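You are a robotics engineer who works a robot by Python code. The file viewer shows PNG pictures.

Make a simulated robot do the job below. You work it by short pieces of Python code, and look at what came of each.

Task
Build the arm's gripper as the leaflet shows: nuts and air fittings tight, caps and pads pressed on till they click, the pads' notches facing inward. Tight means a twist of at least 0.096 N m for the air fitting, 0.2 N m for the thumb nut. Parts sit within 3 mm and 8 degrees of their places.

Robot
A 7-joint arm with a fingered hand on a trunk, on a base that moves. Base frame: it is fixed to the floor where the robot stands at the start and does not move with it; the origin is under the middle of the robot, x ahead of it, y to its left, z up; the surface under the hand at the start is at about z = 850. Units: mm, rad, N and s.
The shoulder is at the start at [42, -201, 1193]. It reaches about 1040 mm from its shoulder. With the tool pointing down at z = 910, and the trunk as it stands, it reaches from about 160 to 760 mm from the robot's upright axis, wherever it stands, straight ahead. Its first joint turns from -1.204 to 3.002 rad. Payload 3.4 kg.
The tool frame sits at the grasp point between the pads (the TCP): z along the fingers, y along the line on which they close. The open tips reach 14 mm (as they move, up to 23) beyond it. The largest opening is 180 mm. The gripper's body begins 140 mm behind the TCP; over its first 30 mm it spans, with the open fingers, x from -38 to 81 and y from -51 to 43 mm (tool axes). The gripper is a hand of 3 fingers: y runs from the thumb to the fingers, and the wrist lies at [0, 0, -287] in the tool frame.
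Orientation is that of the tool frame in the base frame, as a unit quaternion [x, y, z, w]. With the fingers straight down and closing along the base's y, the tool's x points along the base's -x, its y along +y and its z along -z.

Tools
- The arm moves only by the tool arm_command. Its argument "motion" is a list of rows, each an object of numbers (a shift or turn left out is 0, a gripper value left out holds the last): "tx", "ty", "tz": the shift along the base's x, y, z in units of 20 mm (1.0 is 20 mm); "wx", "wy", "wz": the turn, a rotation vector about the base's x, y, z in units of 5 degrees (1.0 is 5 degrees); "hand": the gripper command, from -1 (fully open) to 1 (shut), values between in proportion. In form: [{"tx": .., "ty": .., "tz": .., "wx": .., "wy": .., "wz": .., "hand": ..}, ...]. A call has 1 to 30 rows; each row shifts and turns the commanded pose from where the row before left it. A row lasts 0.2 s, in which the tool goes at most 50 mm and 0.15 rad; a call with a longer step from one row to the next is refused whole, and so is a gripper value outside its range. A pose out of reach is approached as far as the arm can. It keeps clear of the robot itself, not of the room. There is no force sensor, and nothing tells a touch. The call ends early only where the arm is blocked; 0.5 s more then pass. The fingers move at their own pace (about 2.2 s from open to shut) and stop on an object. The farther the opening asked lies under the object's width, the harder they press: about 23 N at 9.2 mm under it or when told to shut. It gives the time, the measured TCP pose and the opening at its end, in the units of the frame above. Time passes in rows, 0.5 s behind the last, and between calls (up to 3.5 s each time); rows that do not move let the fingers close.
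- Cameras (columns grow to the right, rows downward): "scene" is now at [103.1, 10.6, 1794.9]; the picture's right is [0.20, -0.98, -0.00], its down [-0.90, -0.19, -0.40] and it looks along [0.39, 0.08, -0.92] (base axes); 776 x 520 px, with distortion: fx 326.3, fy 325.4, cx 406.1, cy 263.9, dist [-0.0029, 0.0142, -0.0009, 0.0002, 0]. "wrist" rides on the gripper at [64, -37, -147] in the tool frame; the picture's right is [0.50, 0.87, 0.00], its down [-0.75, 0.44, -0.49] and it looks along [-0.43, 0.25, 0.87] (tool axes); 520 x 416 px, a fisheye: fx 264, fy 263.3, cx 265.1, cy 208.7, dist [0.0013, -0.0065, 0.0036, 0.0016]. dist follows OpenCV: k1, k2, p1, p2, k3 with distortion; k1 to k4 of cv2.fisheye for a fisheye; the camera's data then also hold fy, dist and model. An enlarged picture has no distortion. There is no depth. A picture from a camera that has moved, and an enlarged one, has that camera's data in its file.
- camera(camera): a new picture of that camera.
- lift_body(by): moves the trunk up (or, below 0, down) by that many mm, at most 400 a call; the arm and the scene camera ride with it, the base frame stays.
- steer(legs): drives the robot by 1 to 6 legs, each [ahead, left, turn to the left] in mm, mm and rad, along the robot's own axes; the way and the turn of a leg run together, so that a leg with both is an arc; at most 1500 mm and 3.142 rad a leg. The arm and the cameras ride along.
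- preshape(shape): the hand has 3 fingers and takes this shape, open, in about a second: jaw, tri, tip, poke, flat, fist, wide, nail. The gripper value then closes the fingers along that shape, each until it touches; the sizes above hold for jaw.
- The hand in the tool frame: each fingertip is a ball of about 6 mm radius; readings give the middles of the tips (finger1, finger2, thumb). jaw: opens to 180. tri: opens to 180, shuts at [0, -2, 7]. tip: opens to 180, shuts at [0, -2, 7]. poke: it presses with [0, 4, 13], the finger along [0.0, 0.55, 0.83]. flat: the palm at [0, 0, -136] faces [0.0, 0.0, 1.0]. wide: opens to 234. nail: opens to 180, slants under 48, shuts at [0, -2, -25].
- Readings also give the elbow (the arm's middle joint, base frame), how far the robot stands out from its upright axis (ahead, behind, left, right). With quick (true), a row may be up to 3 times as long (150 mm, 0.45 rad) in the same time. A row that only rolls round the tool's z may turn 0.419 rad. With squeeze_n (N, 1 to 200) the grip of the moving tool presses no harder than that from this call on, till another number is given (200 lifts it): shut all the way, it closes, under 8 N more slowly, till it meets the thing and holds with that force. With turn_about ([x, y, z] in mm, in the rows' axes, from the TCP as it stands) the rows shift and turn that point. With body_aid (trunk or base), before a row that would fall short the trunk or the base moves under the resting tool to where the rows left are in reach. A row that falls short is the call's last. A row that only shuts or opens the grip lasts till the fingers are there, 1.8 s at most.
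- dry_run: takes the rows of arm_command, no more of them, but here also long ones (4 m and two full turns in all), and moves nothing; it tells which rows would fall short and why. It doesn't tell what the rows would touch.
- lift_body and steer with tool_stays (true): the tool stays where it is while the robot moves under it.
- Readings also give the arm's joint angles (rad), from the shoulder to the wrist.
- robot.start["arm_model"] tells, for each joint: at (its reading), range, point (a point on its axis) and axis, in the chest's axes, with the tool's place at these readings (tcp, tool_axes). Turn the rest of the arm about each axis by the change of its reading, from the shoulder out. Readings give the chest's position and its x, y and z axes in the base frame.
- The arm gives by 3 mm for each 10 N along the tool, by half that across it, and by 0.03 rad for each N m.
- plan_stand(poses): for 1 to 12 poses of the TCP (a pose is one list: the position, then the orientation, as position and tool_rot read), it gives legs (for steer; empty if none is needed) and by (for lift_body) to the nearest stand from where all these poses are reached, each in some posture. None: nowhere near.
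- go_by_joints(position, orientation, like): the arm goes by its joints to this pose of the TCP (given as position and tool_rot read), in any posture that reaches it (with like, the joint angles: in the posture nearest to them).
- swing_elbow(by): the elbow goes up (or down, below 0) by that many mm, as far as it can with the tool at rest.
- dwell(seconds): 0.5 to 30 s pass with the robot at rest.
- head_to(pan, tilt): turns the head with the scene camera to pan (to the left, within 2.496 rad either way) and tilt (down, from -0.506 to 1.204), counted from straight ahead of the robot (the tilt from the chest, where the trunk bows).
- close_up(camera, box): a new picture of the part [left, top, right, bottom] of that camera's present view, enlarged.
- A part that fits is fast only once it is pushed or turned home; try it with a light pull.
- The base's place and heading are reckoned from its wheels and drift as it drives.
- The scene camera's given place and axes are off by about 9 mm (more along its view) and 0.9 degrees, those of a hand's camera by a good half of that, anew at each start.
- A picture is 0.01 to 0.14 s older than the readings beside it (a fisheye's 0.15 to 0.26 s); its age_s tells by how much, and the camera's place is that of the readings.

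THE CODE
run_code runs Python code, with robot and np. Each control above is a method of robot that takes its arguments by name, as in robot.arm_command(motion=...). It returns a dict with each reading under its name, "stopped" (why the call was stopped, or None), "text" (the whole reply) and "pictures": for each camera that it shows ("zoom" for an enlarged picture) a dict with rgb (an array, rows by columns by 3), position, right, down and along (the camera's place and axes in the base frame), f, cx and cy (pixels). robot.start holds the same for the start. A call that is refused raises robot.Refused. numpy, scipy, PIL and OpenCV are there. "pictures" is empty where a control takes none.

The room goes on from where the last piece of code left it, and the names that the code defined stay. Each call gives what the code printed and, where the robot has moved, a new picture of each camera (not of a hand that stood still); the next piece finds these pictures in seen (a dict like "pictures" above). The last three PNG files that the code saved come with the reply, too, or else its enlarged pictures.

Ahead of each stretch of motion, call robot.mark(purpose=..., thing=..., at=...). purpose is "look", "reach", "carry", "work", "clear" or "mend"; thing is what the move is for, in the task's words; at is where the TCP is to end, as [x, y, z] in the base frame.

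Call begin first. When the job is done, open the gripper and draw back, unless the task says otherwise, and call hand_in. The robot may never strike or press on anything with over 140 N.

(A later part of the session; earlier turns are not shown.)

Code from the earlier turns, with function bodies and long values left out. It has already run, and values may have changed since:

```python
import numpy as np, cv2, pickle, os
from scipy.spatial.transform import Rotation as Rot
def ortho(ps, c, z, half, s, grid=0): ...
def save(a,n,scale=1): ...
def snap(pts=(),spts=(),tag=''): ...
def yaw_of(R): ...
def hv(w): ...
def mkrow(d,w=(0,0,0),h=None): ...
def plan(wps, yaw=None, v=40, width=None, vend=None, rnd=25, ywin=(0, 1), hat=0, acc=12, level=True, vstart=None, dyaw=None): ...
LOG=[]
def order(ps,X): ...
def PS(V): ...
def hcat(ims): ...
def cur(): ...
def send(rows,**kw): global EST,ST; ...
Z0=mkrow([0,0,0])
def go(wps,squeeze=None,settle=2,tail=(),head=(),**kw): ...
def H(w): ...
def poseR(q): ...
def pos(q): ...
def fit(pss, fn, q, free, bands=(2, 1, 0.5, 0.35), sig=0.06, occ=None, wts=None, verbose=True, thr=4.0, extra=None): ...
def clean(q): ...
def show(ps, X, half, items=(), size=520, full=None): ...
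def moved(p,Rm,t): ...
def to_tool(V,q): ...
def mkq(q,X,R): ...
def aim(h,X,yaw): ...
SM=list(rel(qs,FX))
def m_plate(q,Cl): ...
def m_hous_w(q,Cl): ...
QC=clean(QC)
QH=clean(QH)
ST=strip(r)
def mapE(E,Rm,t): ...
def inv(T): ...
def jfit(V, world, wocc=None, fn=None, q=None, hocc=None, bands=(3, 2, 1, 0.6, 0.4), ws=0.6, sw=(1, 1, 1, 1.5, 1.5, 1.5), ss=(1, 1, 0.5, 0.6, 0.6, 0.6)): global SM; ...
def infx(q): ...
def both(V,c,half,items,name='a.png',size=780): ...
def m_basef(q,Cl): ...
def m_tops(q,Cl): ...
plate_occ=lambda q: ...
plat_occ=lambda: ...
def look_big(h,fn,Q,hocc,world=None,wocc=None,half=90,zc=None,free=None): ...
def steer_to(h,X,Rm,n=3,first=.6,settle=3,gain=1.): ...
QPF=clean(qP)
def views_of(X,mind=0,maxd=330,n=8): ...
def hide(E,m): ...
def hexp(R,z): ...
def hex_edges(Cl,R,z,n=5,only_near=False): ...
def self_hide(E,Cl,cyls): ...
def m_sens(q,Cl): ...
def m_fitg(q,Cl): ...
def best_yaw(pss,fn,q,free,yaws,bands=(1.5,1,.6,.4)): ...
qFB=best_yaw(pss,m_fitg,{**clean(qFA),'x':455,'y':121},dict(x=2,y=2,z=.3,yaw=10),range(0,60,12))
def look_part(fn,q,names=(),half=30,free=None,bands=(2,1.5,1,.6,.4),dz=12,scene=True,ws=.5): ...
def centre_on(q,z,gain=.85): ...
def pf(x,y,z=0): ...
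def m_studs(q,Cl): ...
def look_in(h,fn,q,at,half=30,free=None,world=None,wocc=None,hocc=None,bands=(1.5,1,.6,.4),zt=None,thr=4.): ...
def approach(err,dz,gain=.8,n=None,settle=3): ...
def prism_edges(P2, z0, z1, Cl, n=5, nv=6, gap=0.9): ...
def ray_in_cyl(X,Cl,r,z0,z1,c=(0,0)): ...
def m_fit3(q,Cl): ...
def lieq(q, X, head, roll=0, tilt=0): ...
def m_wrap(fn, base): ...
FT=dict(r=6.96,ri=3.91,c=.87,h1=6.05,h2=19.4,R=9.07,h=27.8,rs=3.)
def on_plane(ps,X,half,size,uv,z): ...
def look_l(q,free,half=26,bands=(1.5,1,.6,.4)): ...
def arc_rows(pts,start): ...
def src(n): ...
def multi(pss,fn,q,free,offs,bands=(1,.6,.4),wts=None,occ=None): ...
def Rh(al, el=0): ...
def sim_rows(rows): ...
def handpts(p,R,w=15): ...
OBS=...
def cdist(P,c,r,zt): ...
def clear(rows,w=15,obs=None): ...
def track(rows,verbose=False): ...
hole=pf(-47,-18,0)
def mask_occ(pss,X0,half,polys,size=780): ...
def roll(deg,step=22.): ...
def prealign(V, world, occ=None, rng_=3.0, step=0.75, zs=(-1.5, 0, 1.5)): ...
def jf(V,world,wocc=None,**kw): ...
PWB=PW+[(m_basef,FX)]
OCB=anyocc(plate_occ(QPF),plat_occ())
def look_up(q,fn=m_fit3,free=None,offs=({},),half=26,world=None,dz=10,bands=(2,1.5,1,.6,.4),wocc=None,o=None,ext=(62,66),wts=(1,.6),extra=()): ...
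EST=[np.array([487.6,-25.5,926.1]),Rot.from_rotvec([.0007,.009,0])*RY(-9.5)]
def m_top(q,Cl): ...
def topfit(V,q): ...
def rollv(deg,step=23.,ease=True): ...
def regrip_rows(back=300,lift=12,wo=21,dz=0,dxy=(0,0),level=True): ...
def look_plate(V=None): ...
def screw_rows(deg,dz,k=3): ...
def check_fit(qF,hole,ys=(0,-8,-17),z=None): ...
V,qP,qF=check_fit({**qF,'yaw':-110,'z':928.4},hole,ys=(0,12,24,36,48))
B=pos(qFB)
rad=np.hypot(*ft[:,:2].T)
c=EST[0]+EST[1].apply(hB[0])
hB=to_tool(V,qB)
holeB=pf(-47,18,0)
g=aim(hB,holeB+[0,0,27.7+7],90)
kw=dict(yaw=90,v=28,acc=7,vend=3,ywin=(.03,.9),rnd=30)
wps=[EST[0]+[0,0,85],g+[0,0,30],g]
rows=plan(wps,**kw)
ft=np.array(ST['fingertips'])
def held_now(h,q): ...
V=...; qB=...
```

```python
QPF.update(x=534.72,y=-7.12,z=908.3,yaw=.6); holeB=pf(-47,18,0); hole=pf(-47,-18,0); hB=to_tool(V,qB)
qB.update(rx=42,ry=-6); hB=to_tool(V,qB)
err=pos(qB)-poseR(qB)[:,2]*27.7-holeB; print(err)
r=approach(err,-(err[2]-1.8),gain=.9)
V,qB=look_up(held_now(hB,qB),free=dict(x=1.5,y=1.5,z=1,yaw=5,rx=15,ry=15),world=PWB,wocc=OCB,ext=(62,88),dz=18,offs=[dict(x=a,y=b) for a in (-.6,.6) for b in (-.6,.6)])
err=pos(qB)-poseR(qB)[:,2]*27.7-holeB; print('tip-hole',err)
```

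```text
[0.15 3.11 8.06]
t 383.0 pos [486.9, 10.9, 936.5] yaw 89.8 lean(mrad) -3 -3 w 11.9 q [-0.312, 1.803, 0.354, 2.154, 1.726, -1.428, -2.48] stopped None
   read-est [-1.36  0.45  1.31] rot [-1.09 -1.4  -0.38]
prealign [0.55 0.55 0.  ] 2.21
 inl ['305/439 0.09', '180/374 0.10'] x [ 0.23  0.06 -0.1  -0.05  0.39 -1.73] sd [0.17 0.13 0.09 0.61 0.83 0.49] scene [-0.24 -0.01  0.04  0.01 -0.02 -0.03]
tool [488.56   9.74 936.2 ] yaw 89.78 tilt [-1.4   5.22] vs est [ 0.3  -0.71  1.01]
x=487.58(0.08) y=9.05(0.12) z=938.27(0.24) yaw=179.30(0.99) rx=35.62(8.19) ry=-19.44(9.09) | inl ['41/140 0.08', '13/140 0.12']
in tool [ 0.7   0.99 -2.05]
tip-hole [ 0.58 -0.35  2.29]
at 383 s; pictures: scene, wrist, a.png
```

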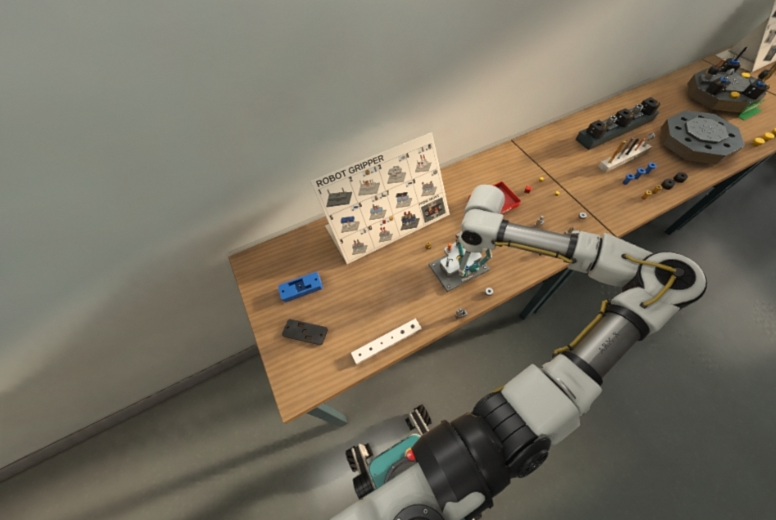

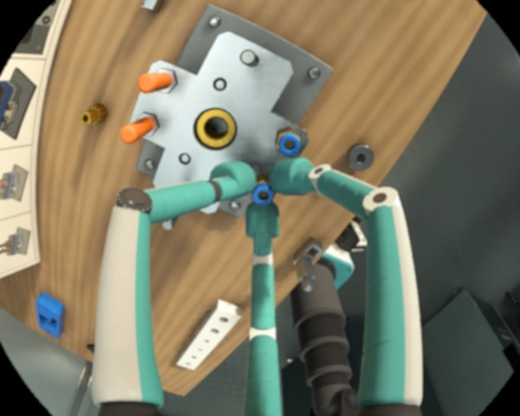

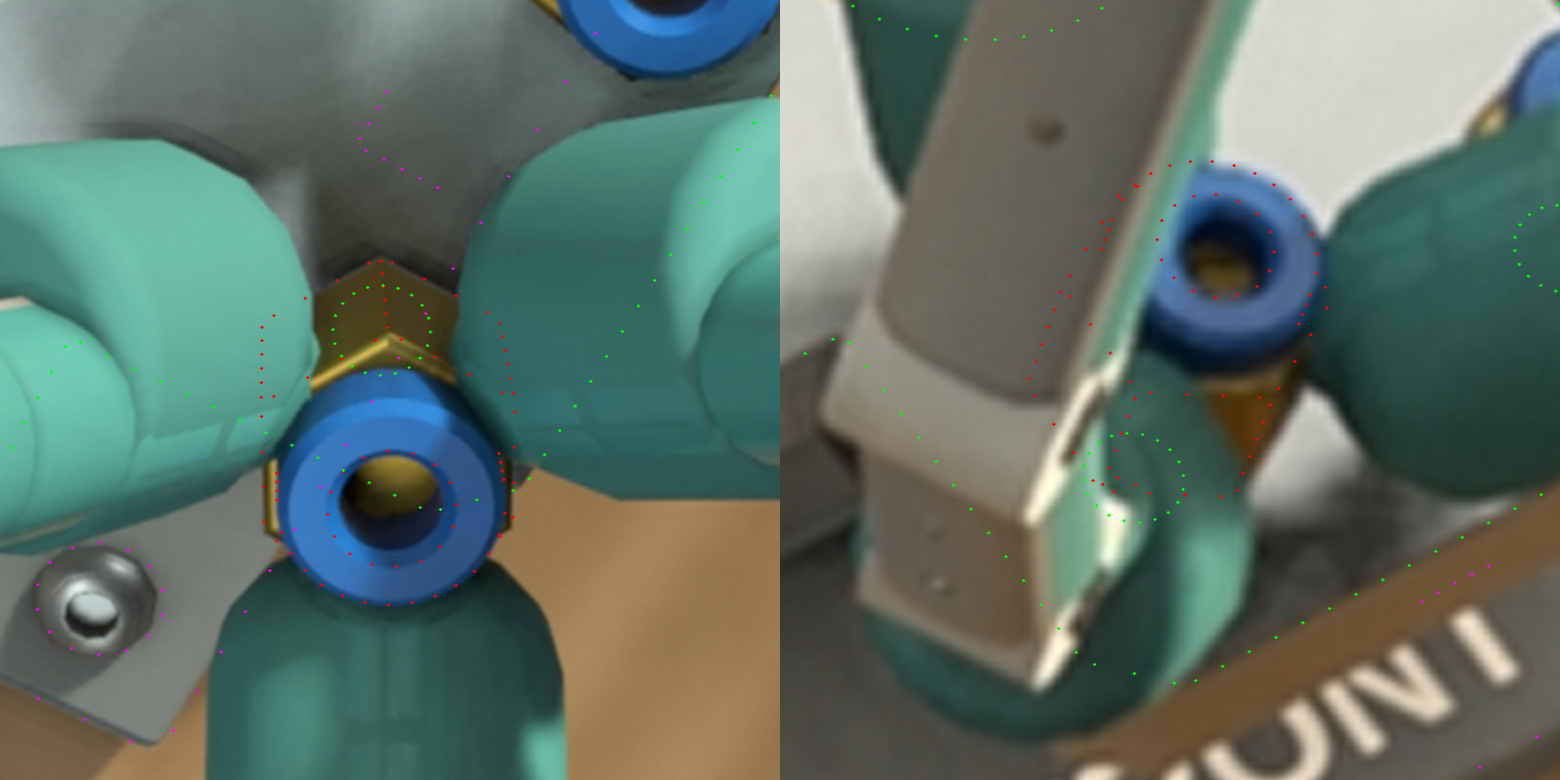

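```python
hB=to_tool(V,qB)
r=send([mkrow([-.45,.5,-1.2]),mkrow([0,0,-2.2]),mkrow([-.1,0,-2.2]),mkrow([-.2,.1,-2.1])]+[Z0]*3)
V,qB=look_up(held_now(hB,qB),free=dict(x=1.,y=1.,z=1,yaw=5,rx=25,ry=25),world=PWB,wocc=OCB,ext=(62,88),dz=10,offs=[dict(x=a,y=b) for a in (-.5,.5) for b in (-.5,.5)])
err=pos(qB)-poseR(qB)[:,2]*27.7-holeB; print('tip-hole',err); r_=topfit(V,qB)
```

```text
t 384.4 pos [487.5, 11.4, 927.7] yaw 89.8 lean(mrad) -3 -3 w 11.9 q [-0.326, 1.803, 0.347, 2.159, 1.712, -1.408, -2.475] stopped None
   read-est [-0.31  1.06 -0.8 ] rot [-1.42 -2.39  0.96]
prealign [-0.85  0.55 -1.4 ] 2.21
 inl ['316/454 0.10', '171/344 0.10'] x [ 0.18  0.22  0.23 -0.94  0.65 -1.78] sd [0.14 0.12 0.09 0.66 0.66 0.44] scene [-0.04 -0.04  0.01  0.04  0.   -0.01]
tool [487.83  10.99 928.4 ] yaw 89.75 tilt [-3.01  4.63] vs est [ 0.02  0.64 -0.1 ]
x=487.33(0.08) y=10.55(0.10) z=930.87(0.17) yaw=176.36(1.63) rx=12.88(9.77) ry=-9.48(11.92) | inl ['38/140 0.09', '17/140 0.09']
in tool [ 0.45  0.51 -2.46]
tip-hole [ 0.06  0.52 -5.13]
x=487.36(0.05) y=10.62(0.05) z=930.85(0.09) | inl ['51/60 0.08', '20/60 0.09']
at 384 s; pictures: scene, wrist, a.png
```

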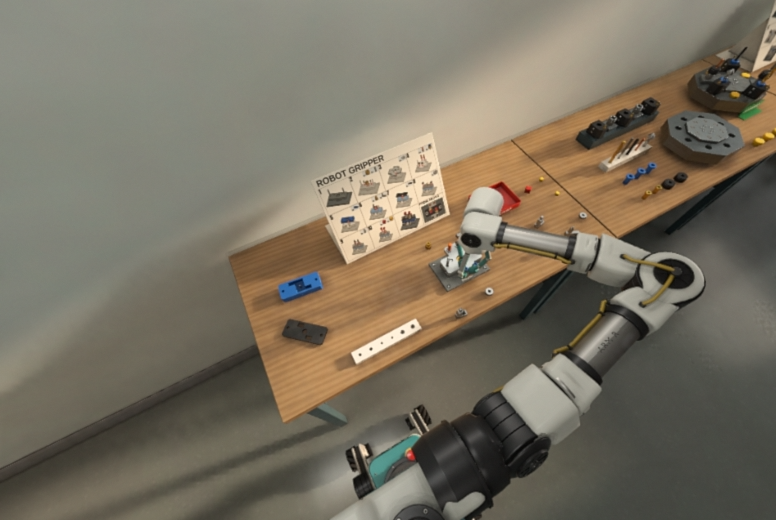

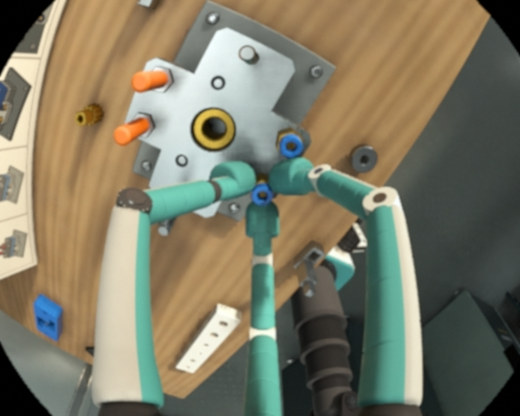

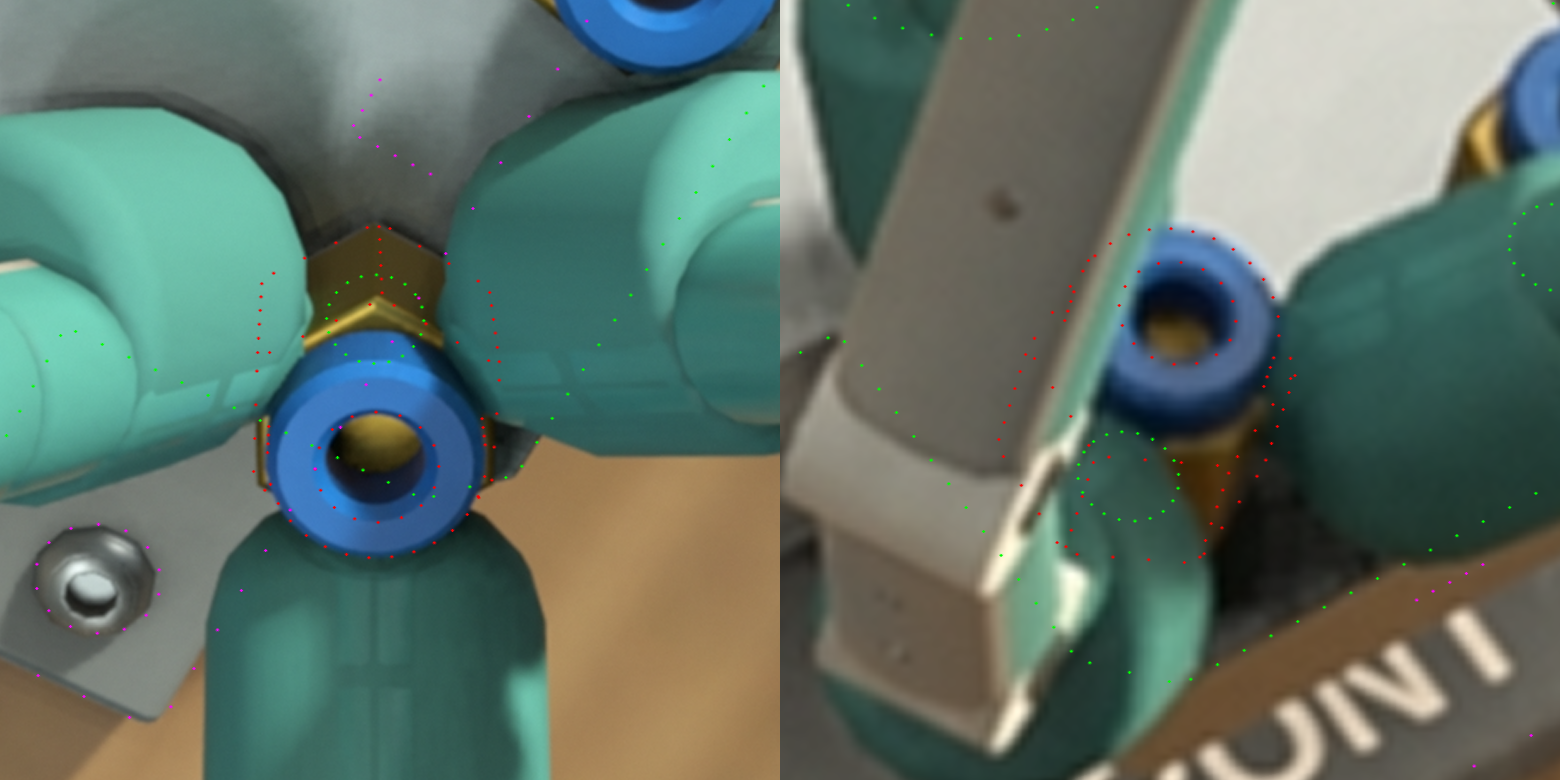

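```python
robot.mark(purpose='work',thing='second air fitting',at=list(map(float,holeB+[0,0,19])))
rows=screw_rows(300,-.9); rows[0]['tx']+=-.2/20; rows[0]['ty']+=-.4/20
r=send(rows+[Z0]*3,squeeze_n=10); ft=np.array(ST['fingertips']); print(ST['width'],ft,np.hypot(*ft[:,:2].T),np.degrees(np.arctan2(ft[:,1],ft[:,0])),ST["joints allow a turn about the tool's z of"])
V,qP,qB=check_fit({**qB,'yaw':179.5-300,'z':930,'rx':0,'ry':0},holeB,ys=(0,20,40))
```

```text
t 388.1 pos [487.1, 11.8, 927.8] yaw 150.0 lean(mrad) 2 -1 w 12.3 q [-0.197, 2.018, 0.087, 2.155, 1.833, -1.173, 2.71] stopped None
   read-est [-0.53  1.21  0.3 ] rot [ 5.   -1.62  4.12]
12.3 [[  9.5   6.2   7.4]
 [-10.1   5.8   6.9]
 [  0.  -10.6   6.7]] [11.34 11.65 10.6 ] [ 33.13 150.13 -90.  ] [0.524, -5.76]
prealign [-0.5  0.2  0. ] 2.21
 inl ['120/151 0.07', '42/122 0.10'] x [-0.26  0.07 -0.46 -0.42  0.27 -0.21] sd [0.13 0.15 0.08 0.65 0.65 0.52] scene [-0.14 -0.21 -0.01 -0.03  0.    0.01]
tool [487.26  10.97 927.22] yaw 150.03 tilt [ 0.21 -0.33]
x=534.57(0.03) y=-7.32(0.03) z=908.38(0.06) yaw=0.36(0.03) rx=-1.15(1.59) ry=0.59(1.80) | inl ['240/432 0.07', '119/432 0.10']
[-0.15 -0.2   0.08]
x=487.66(0.07) y=10.42(0.05) z=930.38(0.13) | inl ['50/60 0.06', '21/60 0.09']
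x=487.67(0.10) y=10.43(0.06) z=930.45(0.15) yaw=-119.48(1.11) rx=-0.21(9.38) ry=-15.99(8.91) | inl ['31/140 0.06', '25/140 0.11']
top over plate [-46.8   18.01  21.99] rel yaw 30.492208719861367
at 388 s; pictures: scene, wrist, a.png
```

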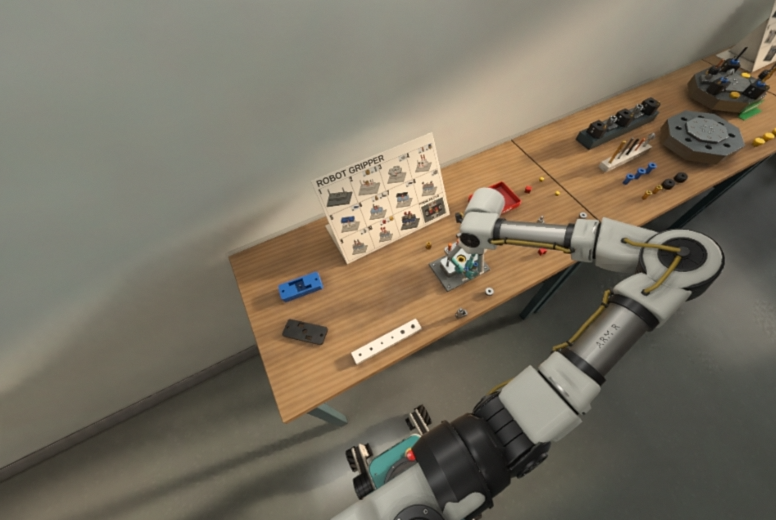

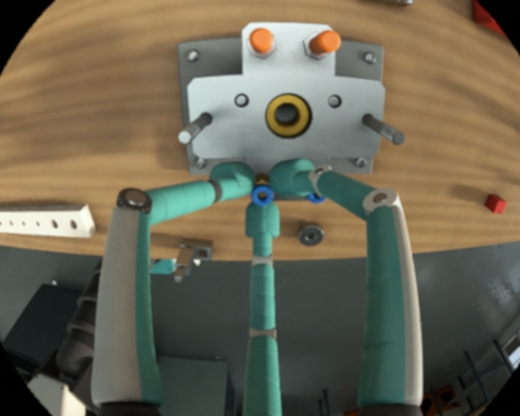

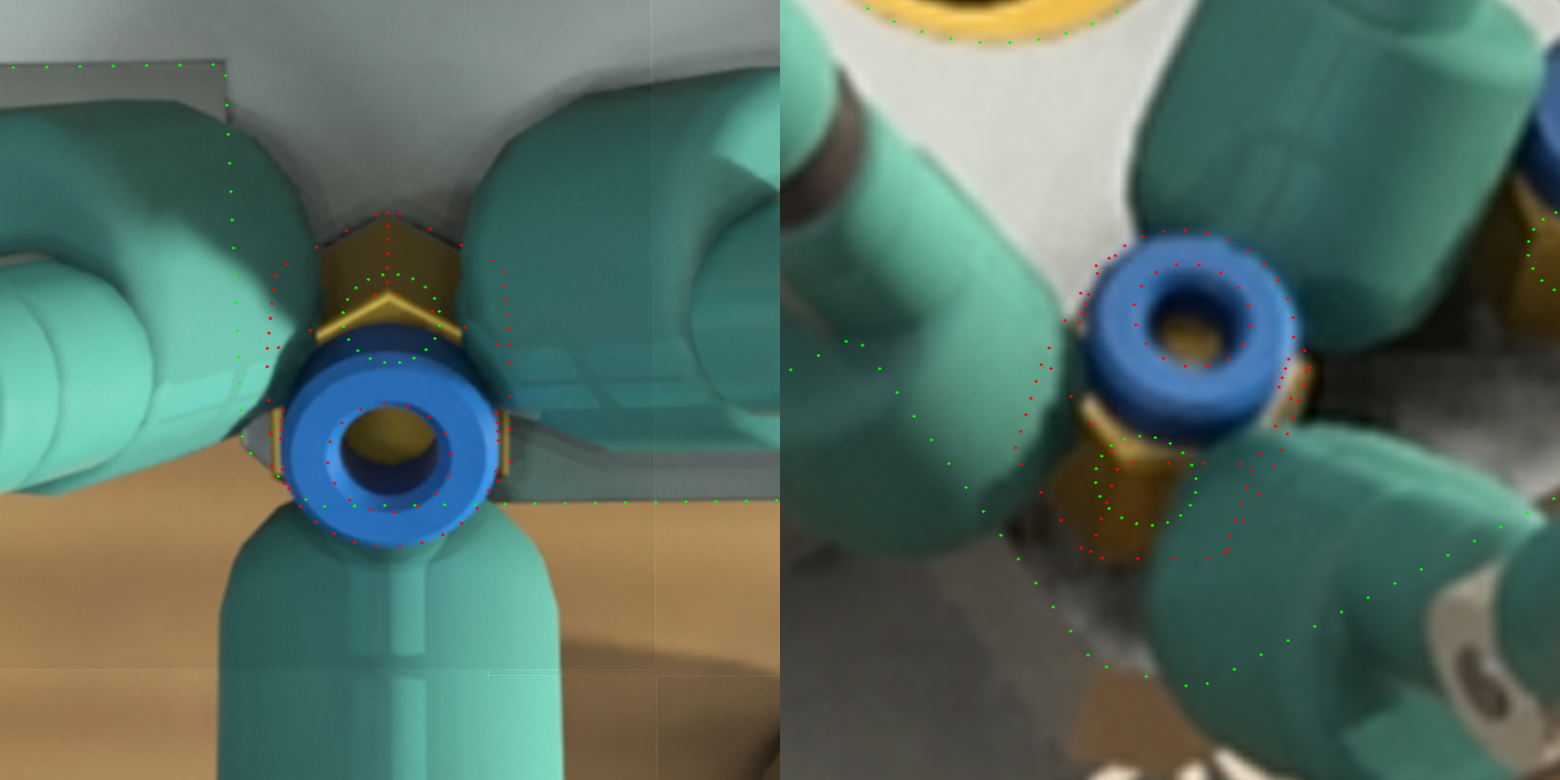

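```python
def tips():
    ft=np.array(ST['fingertips']); print('w',ST['width'],'r',np.hypot(*ft[:,:2].T),'az',np.degrees(np.arctan2(ft[:,1],ft[:,0])),'z',ft[:,2],ST["joints allow a turn about the tool's z of"])
r=send(regrip_rows(back=300,dz=.9,dxy=(.2,-.4))+[H(0),Z0],squeeze_n=10); tips()
r=send(screw_rows(300,-.85)+[Z0],squeeze_n=10); tips()
ft=np.array(ST['fingertips']); assert np.hypot(*ft[:,:2].T).min()>9 and np.abs((np.degrees(np.arctan2(ft[:,1],ft[:,0]))-[30,150,-90])).max()<15
r=send(regrip_rows(back=300,dz=.6,level=False)+[H(0),Z0],squeeze_n=10); tips()
r=send(screw_rows(300,-.85)+[Z0]*3,squeeze_n=10); tips()
V,qP,qB=check_fit({**qB,'z':928.6,'rx':0,'ry':0},holeB,ys=(0,20,40))
```

```text
t 394.1 pos [486.9, 10.9, 929.5] yaw 90.0 lean(mrad) 0 -6 w 13.6 q [-0.342, 1.787, 0.367, 2.161, 1.696, -1.421, -2.475] stopped None
   read-est [-0.56  0.33  1.38] rot [-5.63  0.07 -0.53]
w 13.6 r [10.86 12.39 12.51] az [ 31.05 153.64 -87.25] z [7.4 7.5 7.2] [5.76, -0.524]
t 397.7 pos [487.9, 10.2, 926.8] yaw 150.1 lean(mrad) -2 1 w 13.5 q [-0.202, 1.97, 0.124, 2.152, 1.808, -1.225, 2.716] stopped None
   read-est [ 0.44 -0.37 -0.47] rot [0.47 2.   1.09]
w 13.5 r [10.48 12.39 12.51] az [ 29.74 153.64 -87.25] z [6.6 7.5 7.2] [0.524, -5.76]
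t 403.5 pos [486.4, 11.6, 928.1] yaw 89.8 lean(mrad) -4 -1 w 11.3 q [-0.339, 1.78, 0.375, 2.161, 1.702, -1.435, -2.473] stopped None
   read-est [-1.06  1.03  0.23] rot [-1.38  4.31 -4.77]
w 11.3 r [10.42 11.84 13.11] az [ 26.81 146.71 -87.38] z [7.3 7.3 7.1] [5.76, -0.524]
t 407.2 pos [485.8, 10.9, 926.8] yaw 150.0 lean(mrad) 1 4 w 12.5 q [-0.213, 1.925, 0.154, 2.157, 1.778, -1.265, 2.73] stopped None
   read-est [-1.66  0.33 -0.22] rot [ 3.82 -0.97 -0.84]
w 12.5 r [12.22 10.43 11.6 ] az [ 28.87 145.55 -90.  ] z [7.  6.6 6.5] [0.524, -5.76]
prealign [-0.85 -0.85  0.  ] 2.26
 inl ['116/147 0.07', '37/115 0.10'] x [-0.21  0.31 -0.18 -0.88 -0.09  0.15] sd [0.14 0.16 0.08 0.7  0.66 0.51] scene [ 0.01 -0.1  -0.01 -0.    0.01  0.01]
tool [486.91   9.91 926.67] yaw 150.07 tilt [2.93 0.7 ]
x=534.19(0.02) y=-7.26(0.03) z=908.37(0.06) yaw=0.43(0.03) rx=-1.24(1.45) ry=0.55(1.80) | inl ['254/432 0.08', '123/432 0.10']
[-0.53 -0.14  0.07]
x=487.25(0.06) y=10.41(0.04) z=928.71(0.11) | inl ['50/60 0.06', '22/60 0.09']
x=487.28(0.09) y=10.39(0.06) z=928.73(0.16) yaw=-120.16(1.11) rx=3.14(10.08) ry=-2.57(12.11) | inl ['33/140 0.08', '18/140 0.11']
top over plate [-46.81  18.    20.33] rel yaw 29.768038543928014
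at 407 s; pictures: scene, wrist, a.png
```

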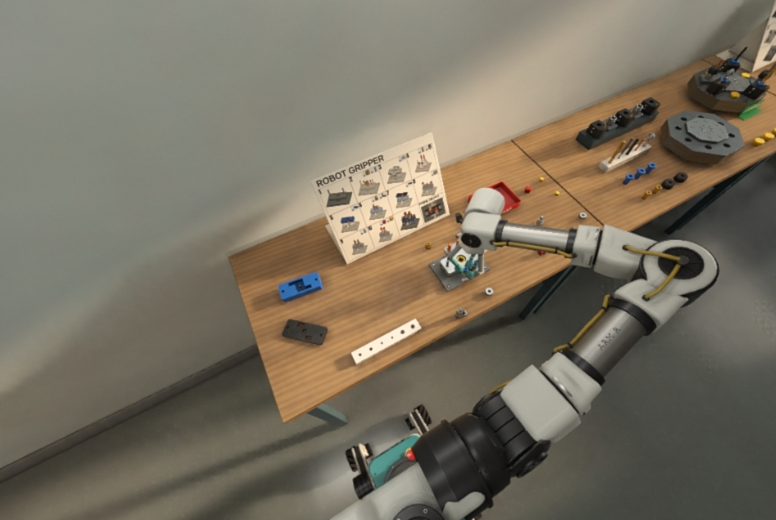

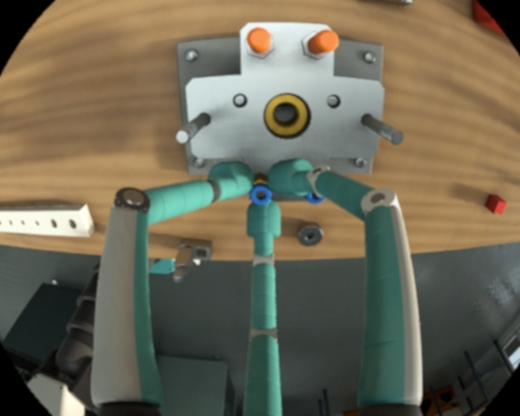

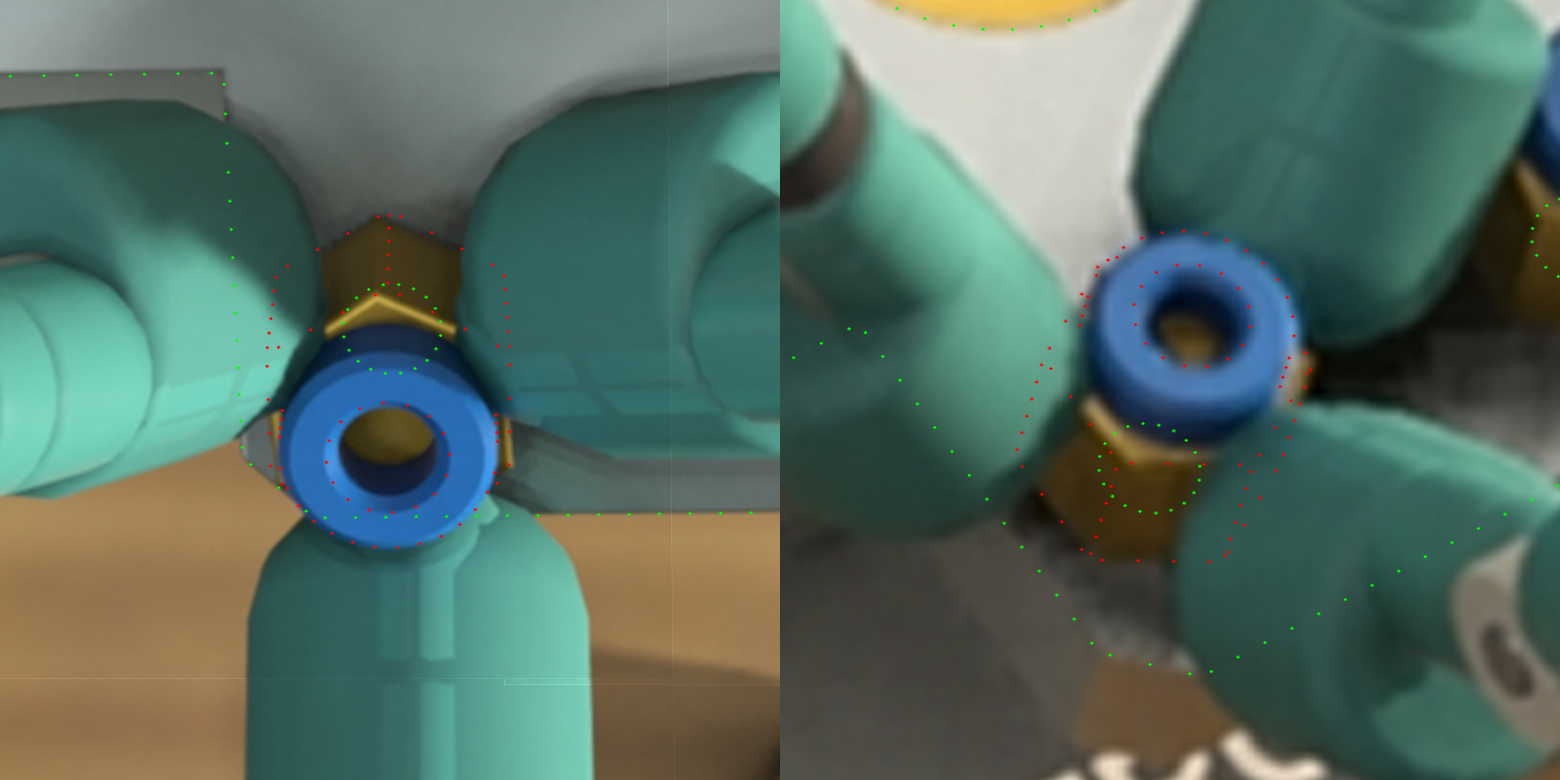

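```python
r=send(regrip_rows(back=244,dz=.2,dxy=(.4,.4))+[H(0),Z0],squeeze_n=16); tips()
r=send([mkrow([0,0,-.3],[0,0,-np.radians(8)])]+rollv(140,step=20,ease=False)+[mkrow([0,0,-.25],[0,0,-np.radians(8)])]+rollv(48,step=12,ease=False)+[Z0]*3,squeeze_n=16); tips()
V,qP,qB=check_fit({**qB,'z':928.1,'rx':0,'ry':0},holeB,ys=(0,15,30,45))
```

```text
t 412.4 pos [486.2, 11.4, 925.7] yaw 34.0 lean(mrad) -7 2 w 12.2 q [-0.356, 1.799, 0.37, 2.15, 1.712, -1.41, -1.503] stopped None
   read-est [-1.11  1.09 -1.17] rot [ 2.16  7.51 -1.77]
w 12.2 r [12.22 11.6  10.8 ] az [ 28.87 147.68 -91.06] z [7.  7.2 7.2] [4.538, -1.396]
t 416.1 pos [486.1, 12.7, 926.2] yaw -170.0 lean(mrad) 0 -2 w 14.0 q [-0.253, 1.868, 0.22, 2.161, 1.738, -1.321, 2.049] stopped None
   read-est [-1.21  2.39 -0.12] rot [-2.32 -0.69 -1.51]
w 14.0 r [12.08 10.23 11.21] az [ 12.43 129.45 -92.56] z [6.7 5.9 5.8] [1.222, -5.061]
prealign [-1.55 -0.15 -0.7 ] 2.15
 inl ['112/156 0.09', '50/135 0.09'] x [-0.22 -0.21  0.25  0.86 -0.87 -1.31] sd [0.18 0.24 0.15 1.03 0.81 0.53] scene [ 0.39 -0.16  0.04 -0.   -0.01 -0.03]
tool [486.27  10.52 926.11] yaw -170.02 tilt [-1.81 -2.19]
x=535.04(0.03) y=-7.17(0.03) z=908.68(0.08) yaw=0.07(0.04) rx=-1.88(1.62) ry=16.71(1.94) | inl ['221/432 0.09', '77/432 0.12']
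[ 0.32 -0.05  0.38]
x=488.17(0.06) y=10.91(0.06) z=929.22(0.14) | inl ['45/60 0.05', '26/60 0.10']
x=488.18(0.09) y=10.91(0.09) z=929.27(0.18) yaw=-120.92(1.45) rx=6.26(9.28) ry=1.00(10.51) | inl ['34/140 0.09', '14/140 0.09']
top over plate [-47.19  18.1   19.79] rel yaw 49.10467236643103
at 416 s; pictures: scene, wrist, a.png
```

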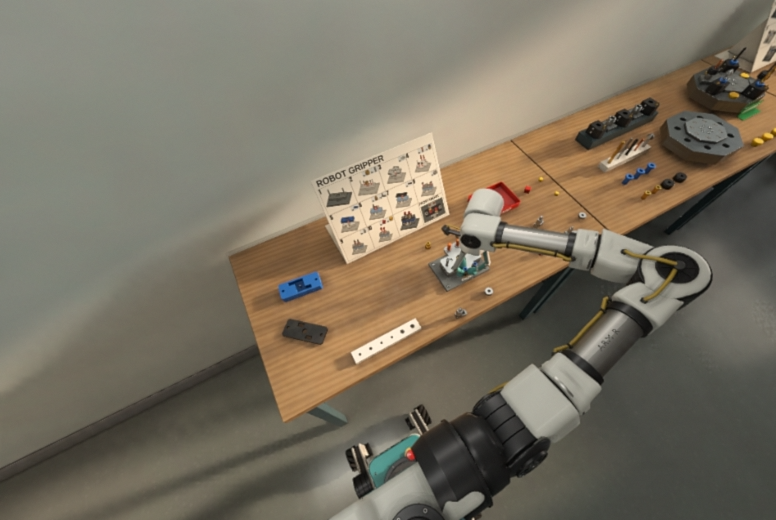

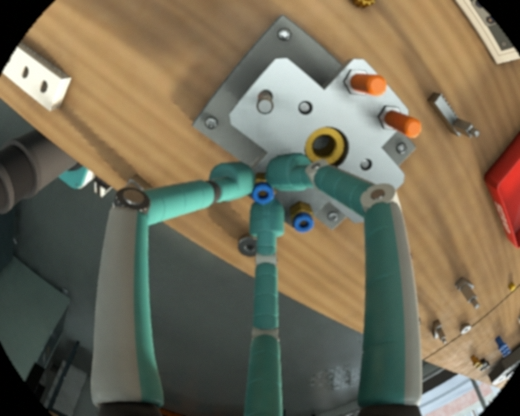

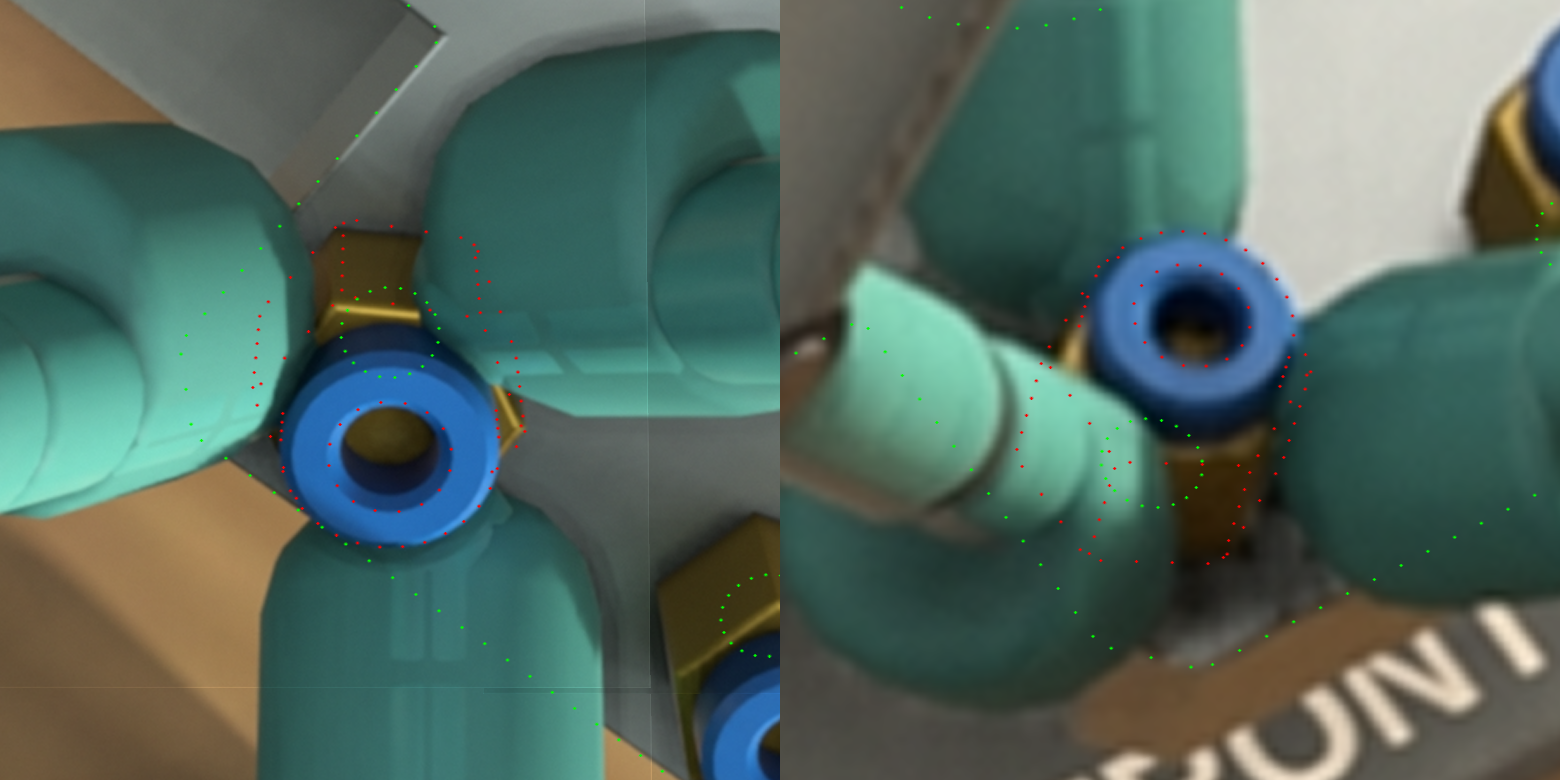

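```python
Vprev,qprev=V,dict(qB)
r=send([mkrow([.6,0,-.4],[0,0,-np.radians(6)]),mkrow([.3,0,-.3],[0,0,-np.radians(6)])]+[Z0]*3,squeeze_n=16); tips()
V,qP,qB=check_fit({**qB,'z':928.3,'rx':0,'ry':0},holeB,ys=(0,4,-4))
ims=[ortho(order(PS(Vi),pos(q_)),pos(q_)[:2],q_['z']-6.05,16,24) for Vi,q_ in ((Vprev,qprev),(V,qB))]
save(hcat(ims),'b.png')
```

```text
t 417.7 pos [490.0, 11.2, 926.7] yaw 178.3 lean(mrad) 8 -0 w 14.1 q [-0.25, 1.869, 0.22, 2.157, 1.738, -1.318, 2.251] stopped None
   read-est [2.83 0.68 1.29] rot [ 2.08 -6.23  5.33]
w 14.1 r [ 7.98 13.26 12.1 ] az [  7.93 147.63 -91.42] z [6.  7.6 6.5] [1.047, -5.236]
prealign [-2.95  0.9   2.1 ] 1.54
 inl ['89/139 0.09', '46/129 0.08'] x [-0.62  0.1  -1.32  0.18  1.32 -1.36] sd [0.17 0.22 0.11 0.93 0.85 0.76] scene [-0.08 -0.09 -0.02 -0.   -0.   -0.01]
tool [487.06  11.59 926.68] yaw 178.25 tilt [ 0.15 -6.28]
x=535.20(0.03) y=-6.25(0.03) z=909.58(0.08) yaw=-0.05(0.03) rx=1.58(1.92) ry=-1.88(1.98) | inl ['238/432 0.08', '27/432 0.14']
[0.48 0.87 1.28]
x=487.66(0.09) y=11.50(0.07) z=927.85(0.18) | inl ['50/60 0.06', '7/60 0.10']
x=487.69(0.10) y=11.47(0.09) z=927.89(0.20) yaw=-120.19(1.85) rx=8.28(13.14) ry=-4.70(11.65) | inl ['32/140 0.08', '2/140 0.00']
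top over plate [-47.52  17.74  18.33] rel yaw 1.555183529871556
at 418 s; pictures: scene, wrist, a.png, b.png
```

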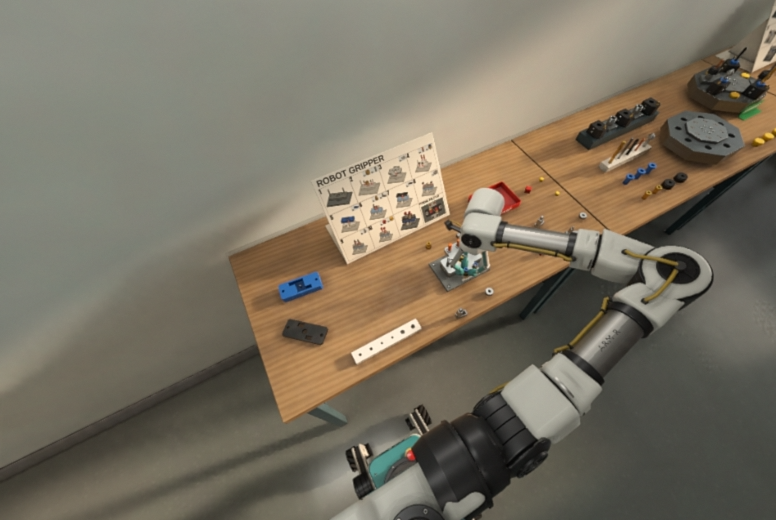

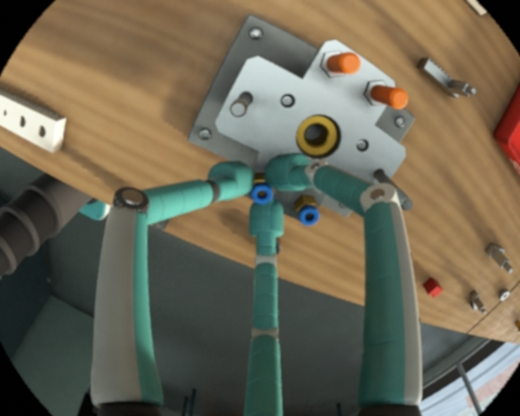

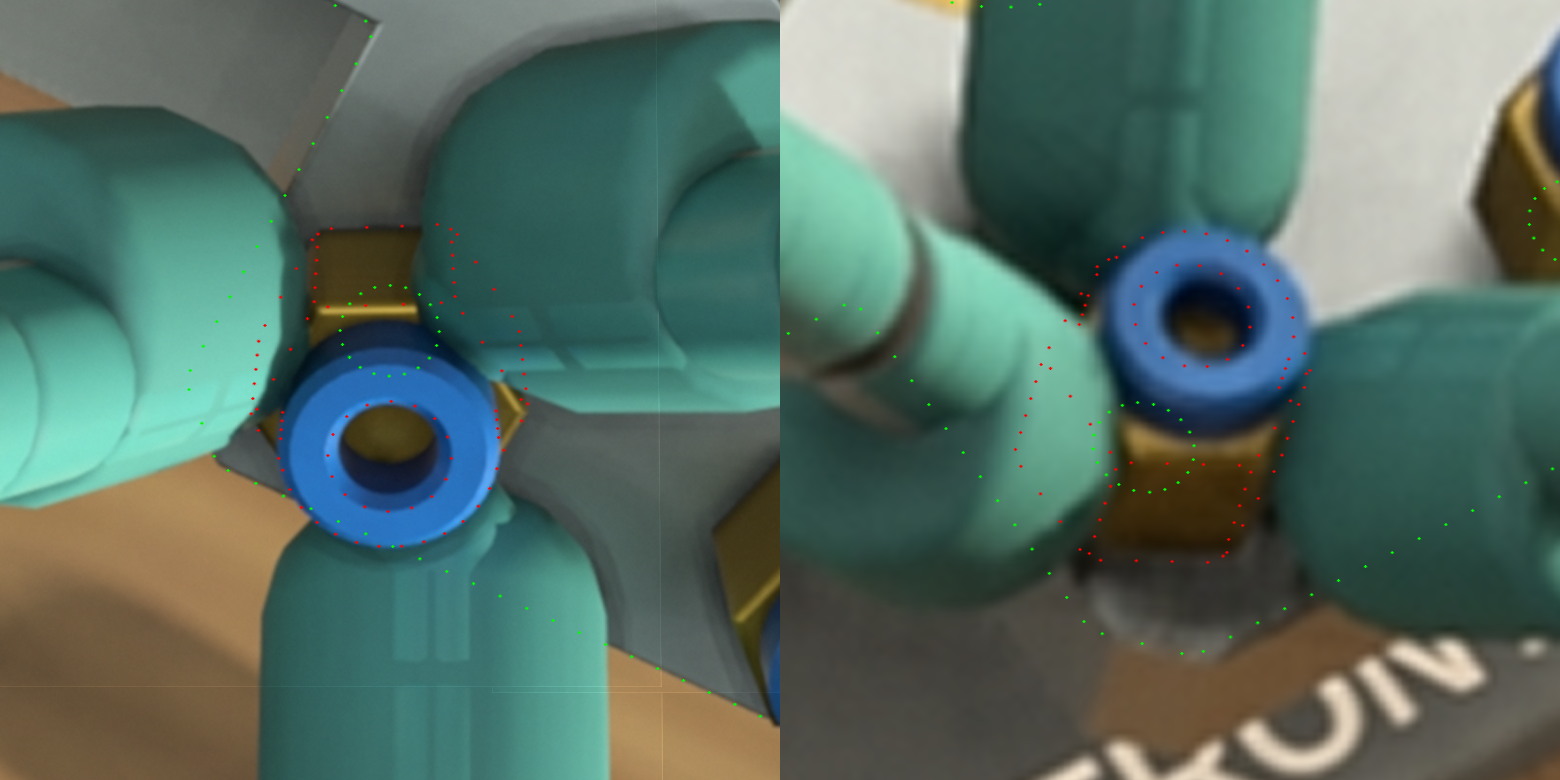

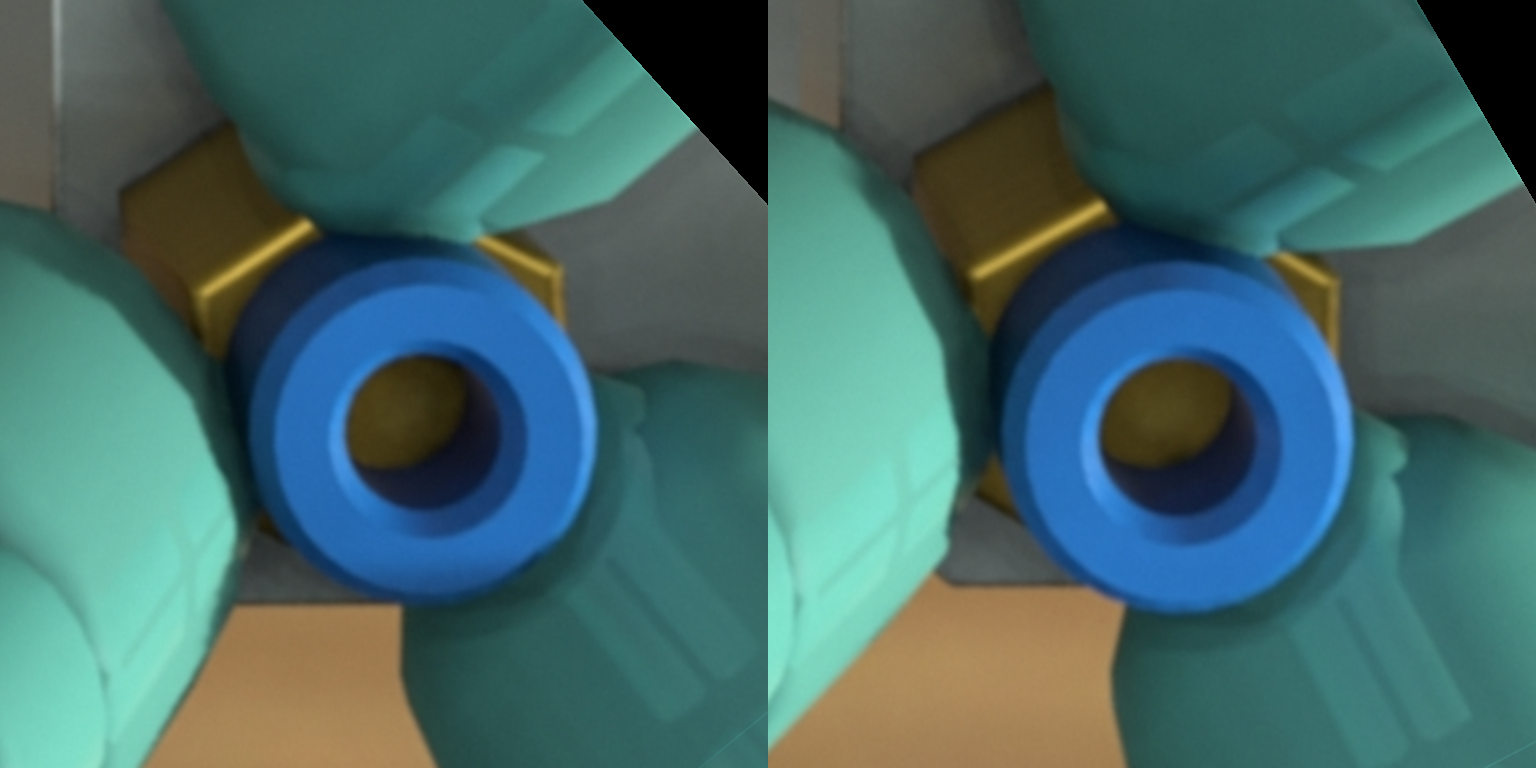

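```python
for L in LOG:
    if L.get('width',0)>45 and L['t']<290 and L['t']>150: print(L['t'],L['position'],round(yaw_of(Rot.from_quat(L['tool_rot']))),L['width'],L['fingertips'])
print(clean(QH)); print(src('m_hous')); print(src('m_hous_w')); print(views_of(pos(QH),maxd=420))
Vx=snap(spts=[pos(QH)+[0,a,0] for a in (-40,40)]+[pos(QC)+[a,a*1.1,0] for a in (-30,30)]); SSx=[moved(p,*SM) for p in Vx['sz']]
save(hcat([show(SSx,pos(QH)-[0,0,10],80,[(m_hous_w,QH)] if 0 else [],780),show(SSx,pos(QC),80,[],780)]),'a.png')
```

```text
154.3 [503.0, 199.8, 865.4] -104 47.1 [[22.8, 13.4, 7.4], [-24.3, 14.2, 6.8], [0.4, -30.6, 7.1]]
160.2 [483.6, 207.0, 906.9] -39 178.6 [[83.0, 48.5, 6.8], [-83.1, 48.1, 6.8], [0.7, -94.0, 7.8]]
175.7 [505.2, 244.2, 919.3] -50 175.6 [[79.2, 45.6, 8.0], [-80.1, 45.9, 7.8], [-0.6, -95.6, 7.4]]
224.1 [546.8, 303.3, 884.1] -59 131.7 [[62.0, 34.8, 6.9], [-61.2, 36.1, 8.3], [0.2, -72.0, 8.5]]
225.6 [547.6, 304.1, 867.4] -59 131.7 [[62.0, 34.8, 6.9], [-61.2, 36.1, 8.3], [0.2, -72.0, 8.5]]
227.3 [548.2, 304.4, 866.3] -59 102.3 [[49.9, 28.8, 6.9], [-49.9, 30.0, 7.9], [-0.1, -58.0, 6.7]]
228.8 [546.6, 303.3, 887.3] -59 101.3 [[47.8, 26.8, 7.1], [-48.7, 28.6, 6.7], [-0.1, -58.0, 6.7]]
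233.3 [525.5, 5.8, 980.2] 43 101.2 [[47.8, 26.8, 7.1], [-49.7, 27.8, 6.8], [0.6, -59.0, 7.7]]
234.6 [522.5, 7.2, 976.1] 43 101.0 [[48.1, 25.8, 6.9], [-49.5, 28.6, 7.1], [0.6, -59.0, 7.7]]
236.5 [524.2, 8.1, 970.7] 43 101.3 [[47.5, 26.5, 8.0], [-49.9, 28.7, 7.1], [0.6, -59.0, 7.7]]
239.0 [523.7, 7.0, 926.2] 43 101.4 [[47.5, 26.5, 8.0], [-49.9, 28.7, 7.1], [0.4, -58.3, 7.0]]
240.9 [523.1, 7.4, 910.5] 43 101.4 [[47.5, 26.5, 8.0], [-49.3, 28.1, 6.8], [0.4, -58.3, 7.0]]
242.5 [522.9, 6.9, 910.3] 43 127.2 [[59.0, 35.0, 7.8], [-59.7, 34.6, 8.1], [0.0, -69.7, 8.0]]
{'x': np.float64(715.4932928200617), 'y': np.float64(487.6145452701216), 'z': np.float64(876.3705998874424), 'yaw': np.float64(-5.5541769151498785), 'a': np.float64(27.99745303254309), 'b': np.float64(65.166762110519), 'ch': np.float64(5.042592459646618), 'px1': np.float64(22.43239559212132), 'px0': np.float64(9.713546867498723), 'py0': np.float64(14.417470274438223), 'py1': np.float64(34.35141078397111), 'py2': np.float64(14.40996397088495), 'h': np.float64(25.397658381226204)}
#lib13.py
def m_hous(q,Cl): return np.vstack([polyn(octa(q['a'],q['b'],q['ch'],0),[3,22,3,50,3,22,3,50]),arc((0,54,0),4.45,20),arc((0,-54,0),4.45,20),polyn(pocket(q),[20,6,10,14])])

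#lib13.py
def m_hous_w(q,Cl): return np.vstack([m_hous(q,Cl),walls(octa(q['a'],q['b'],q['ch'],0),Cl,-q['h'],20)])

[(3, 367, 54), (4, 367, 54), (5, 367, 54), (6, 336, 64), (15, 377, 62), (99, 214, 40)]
at 418 s; pictures: a.png
```

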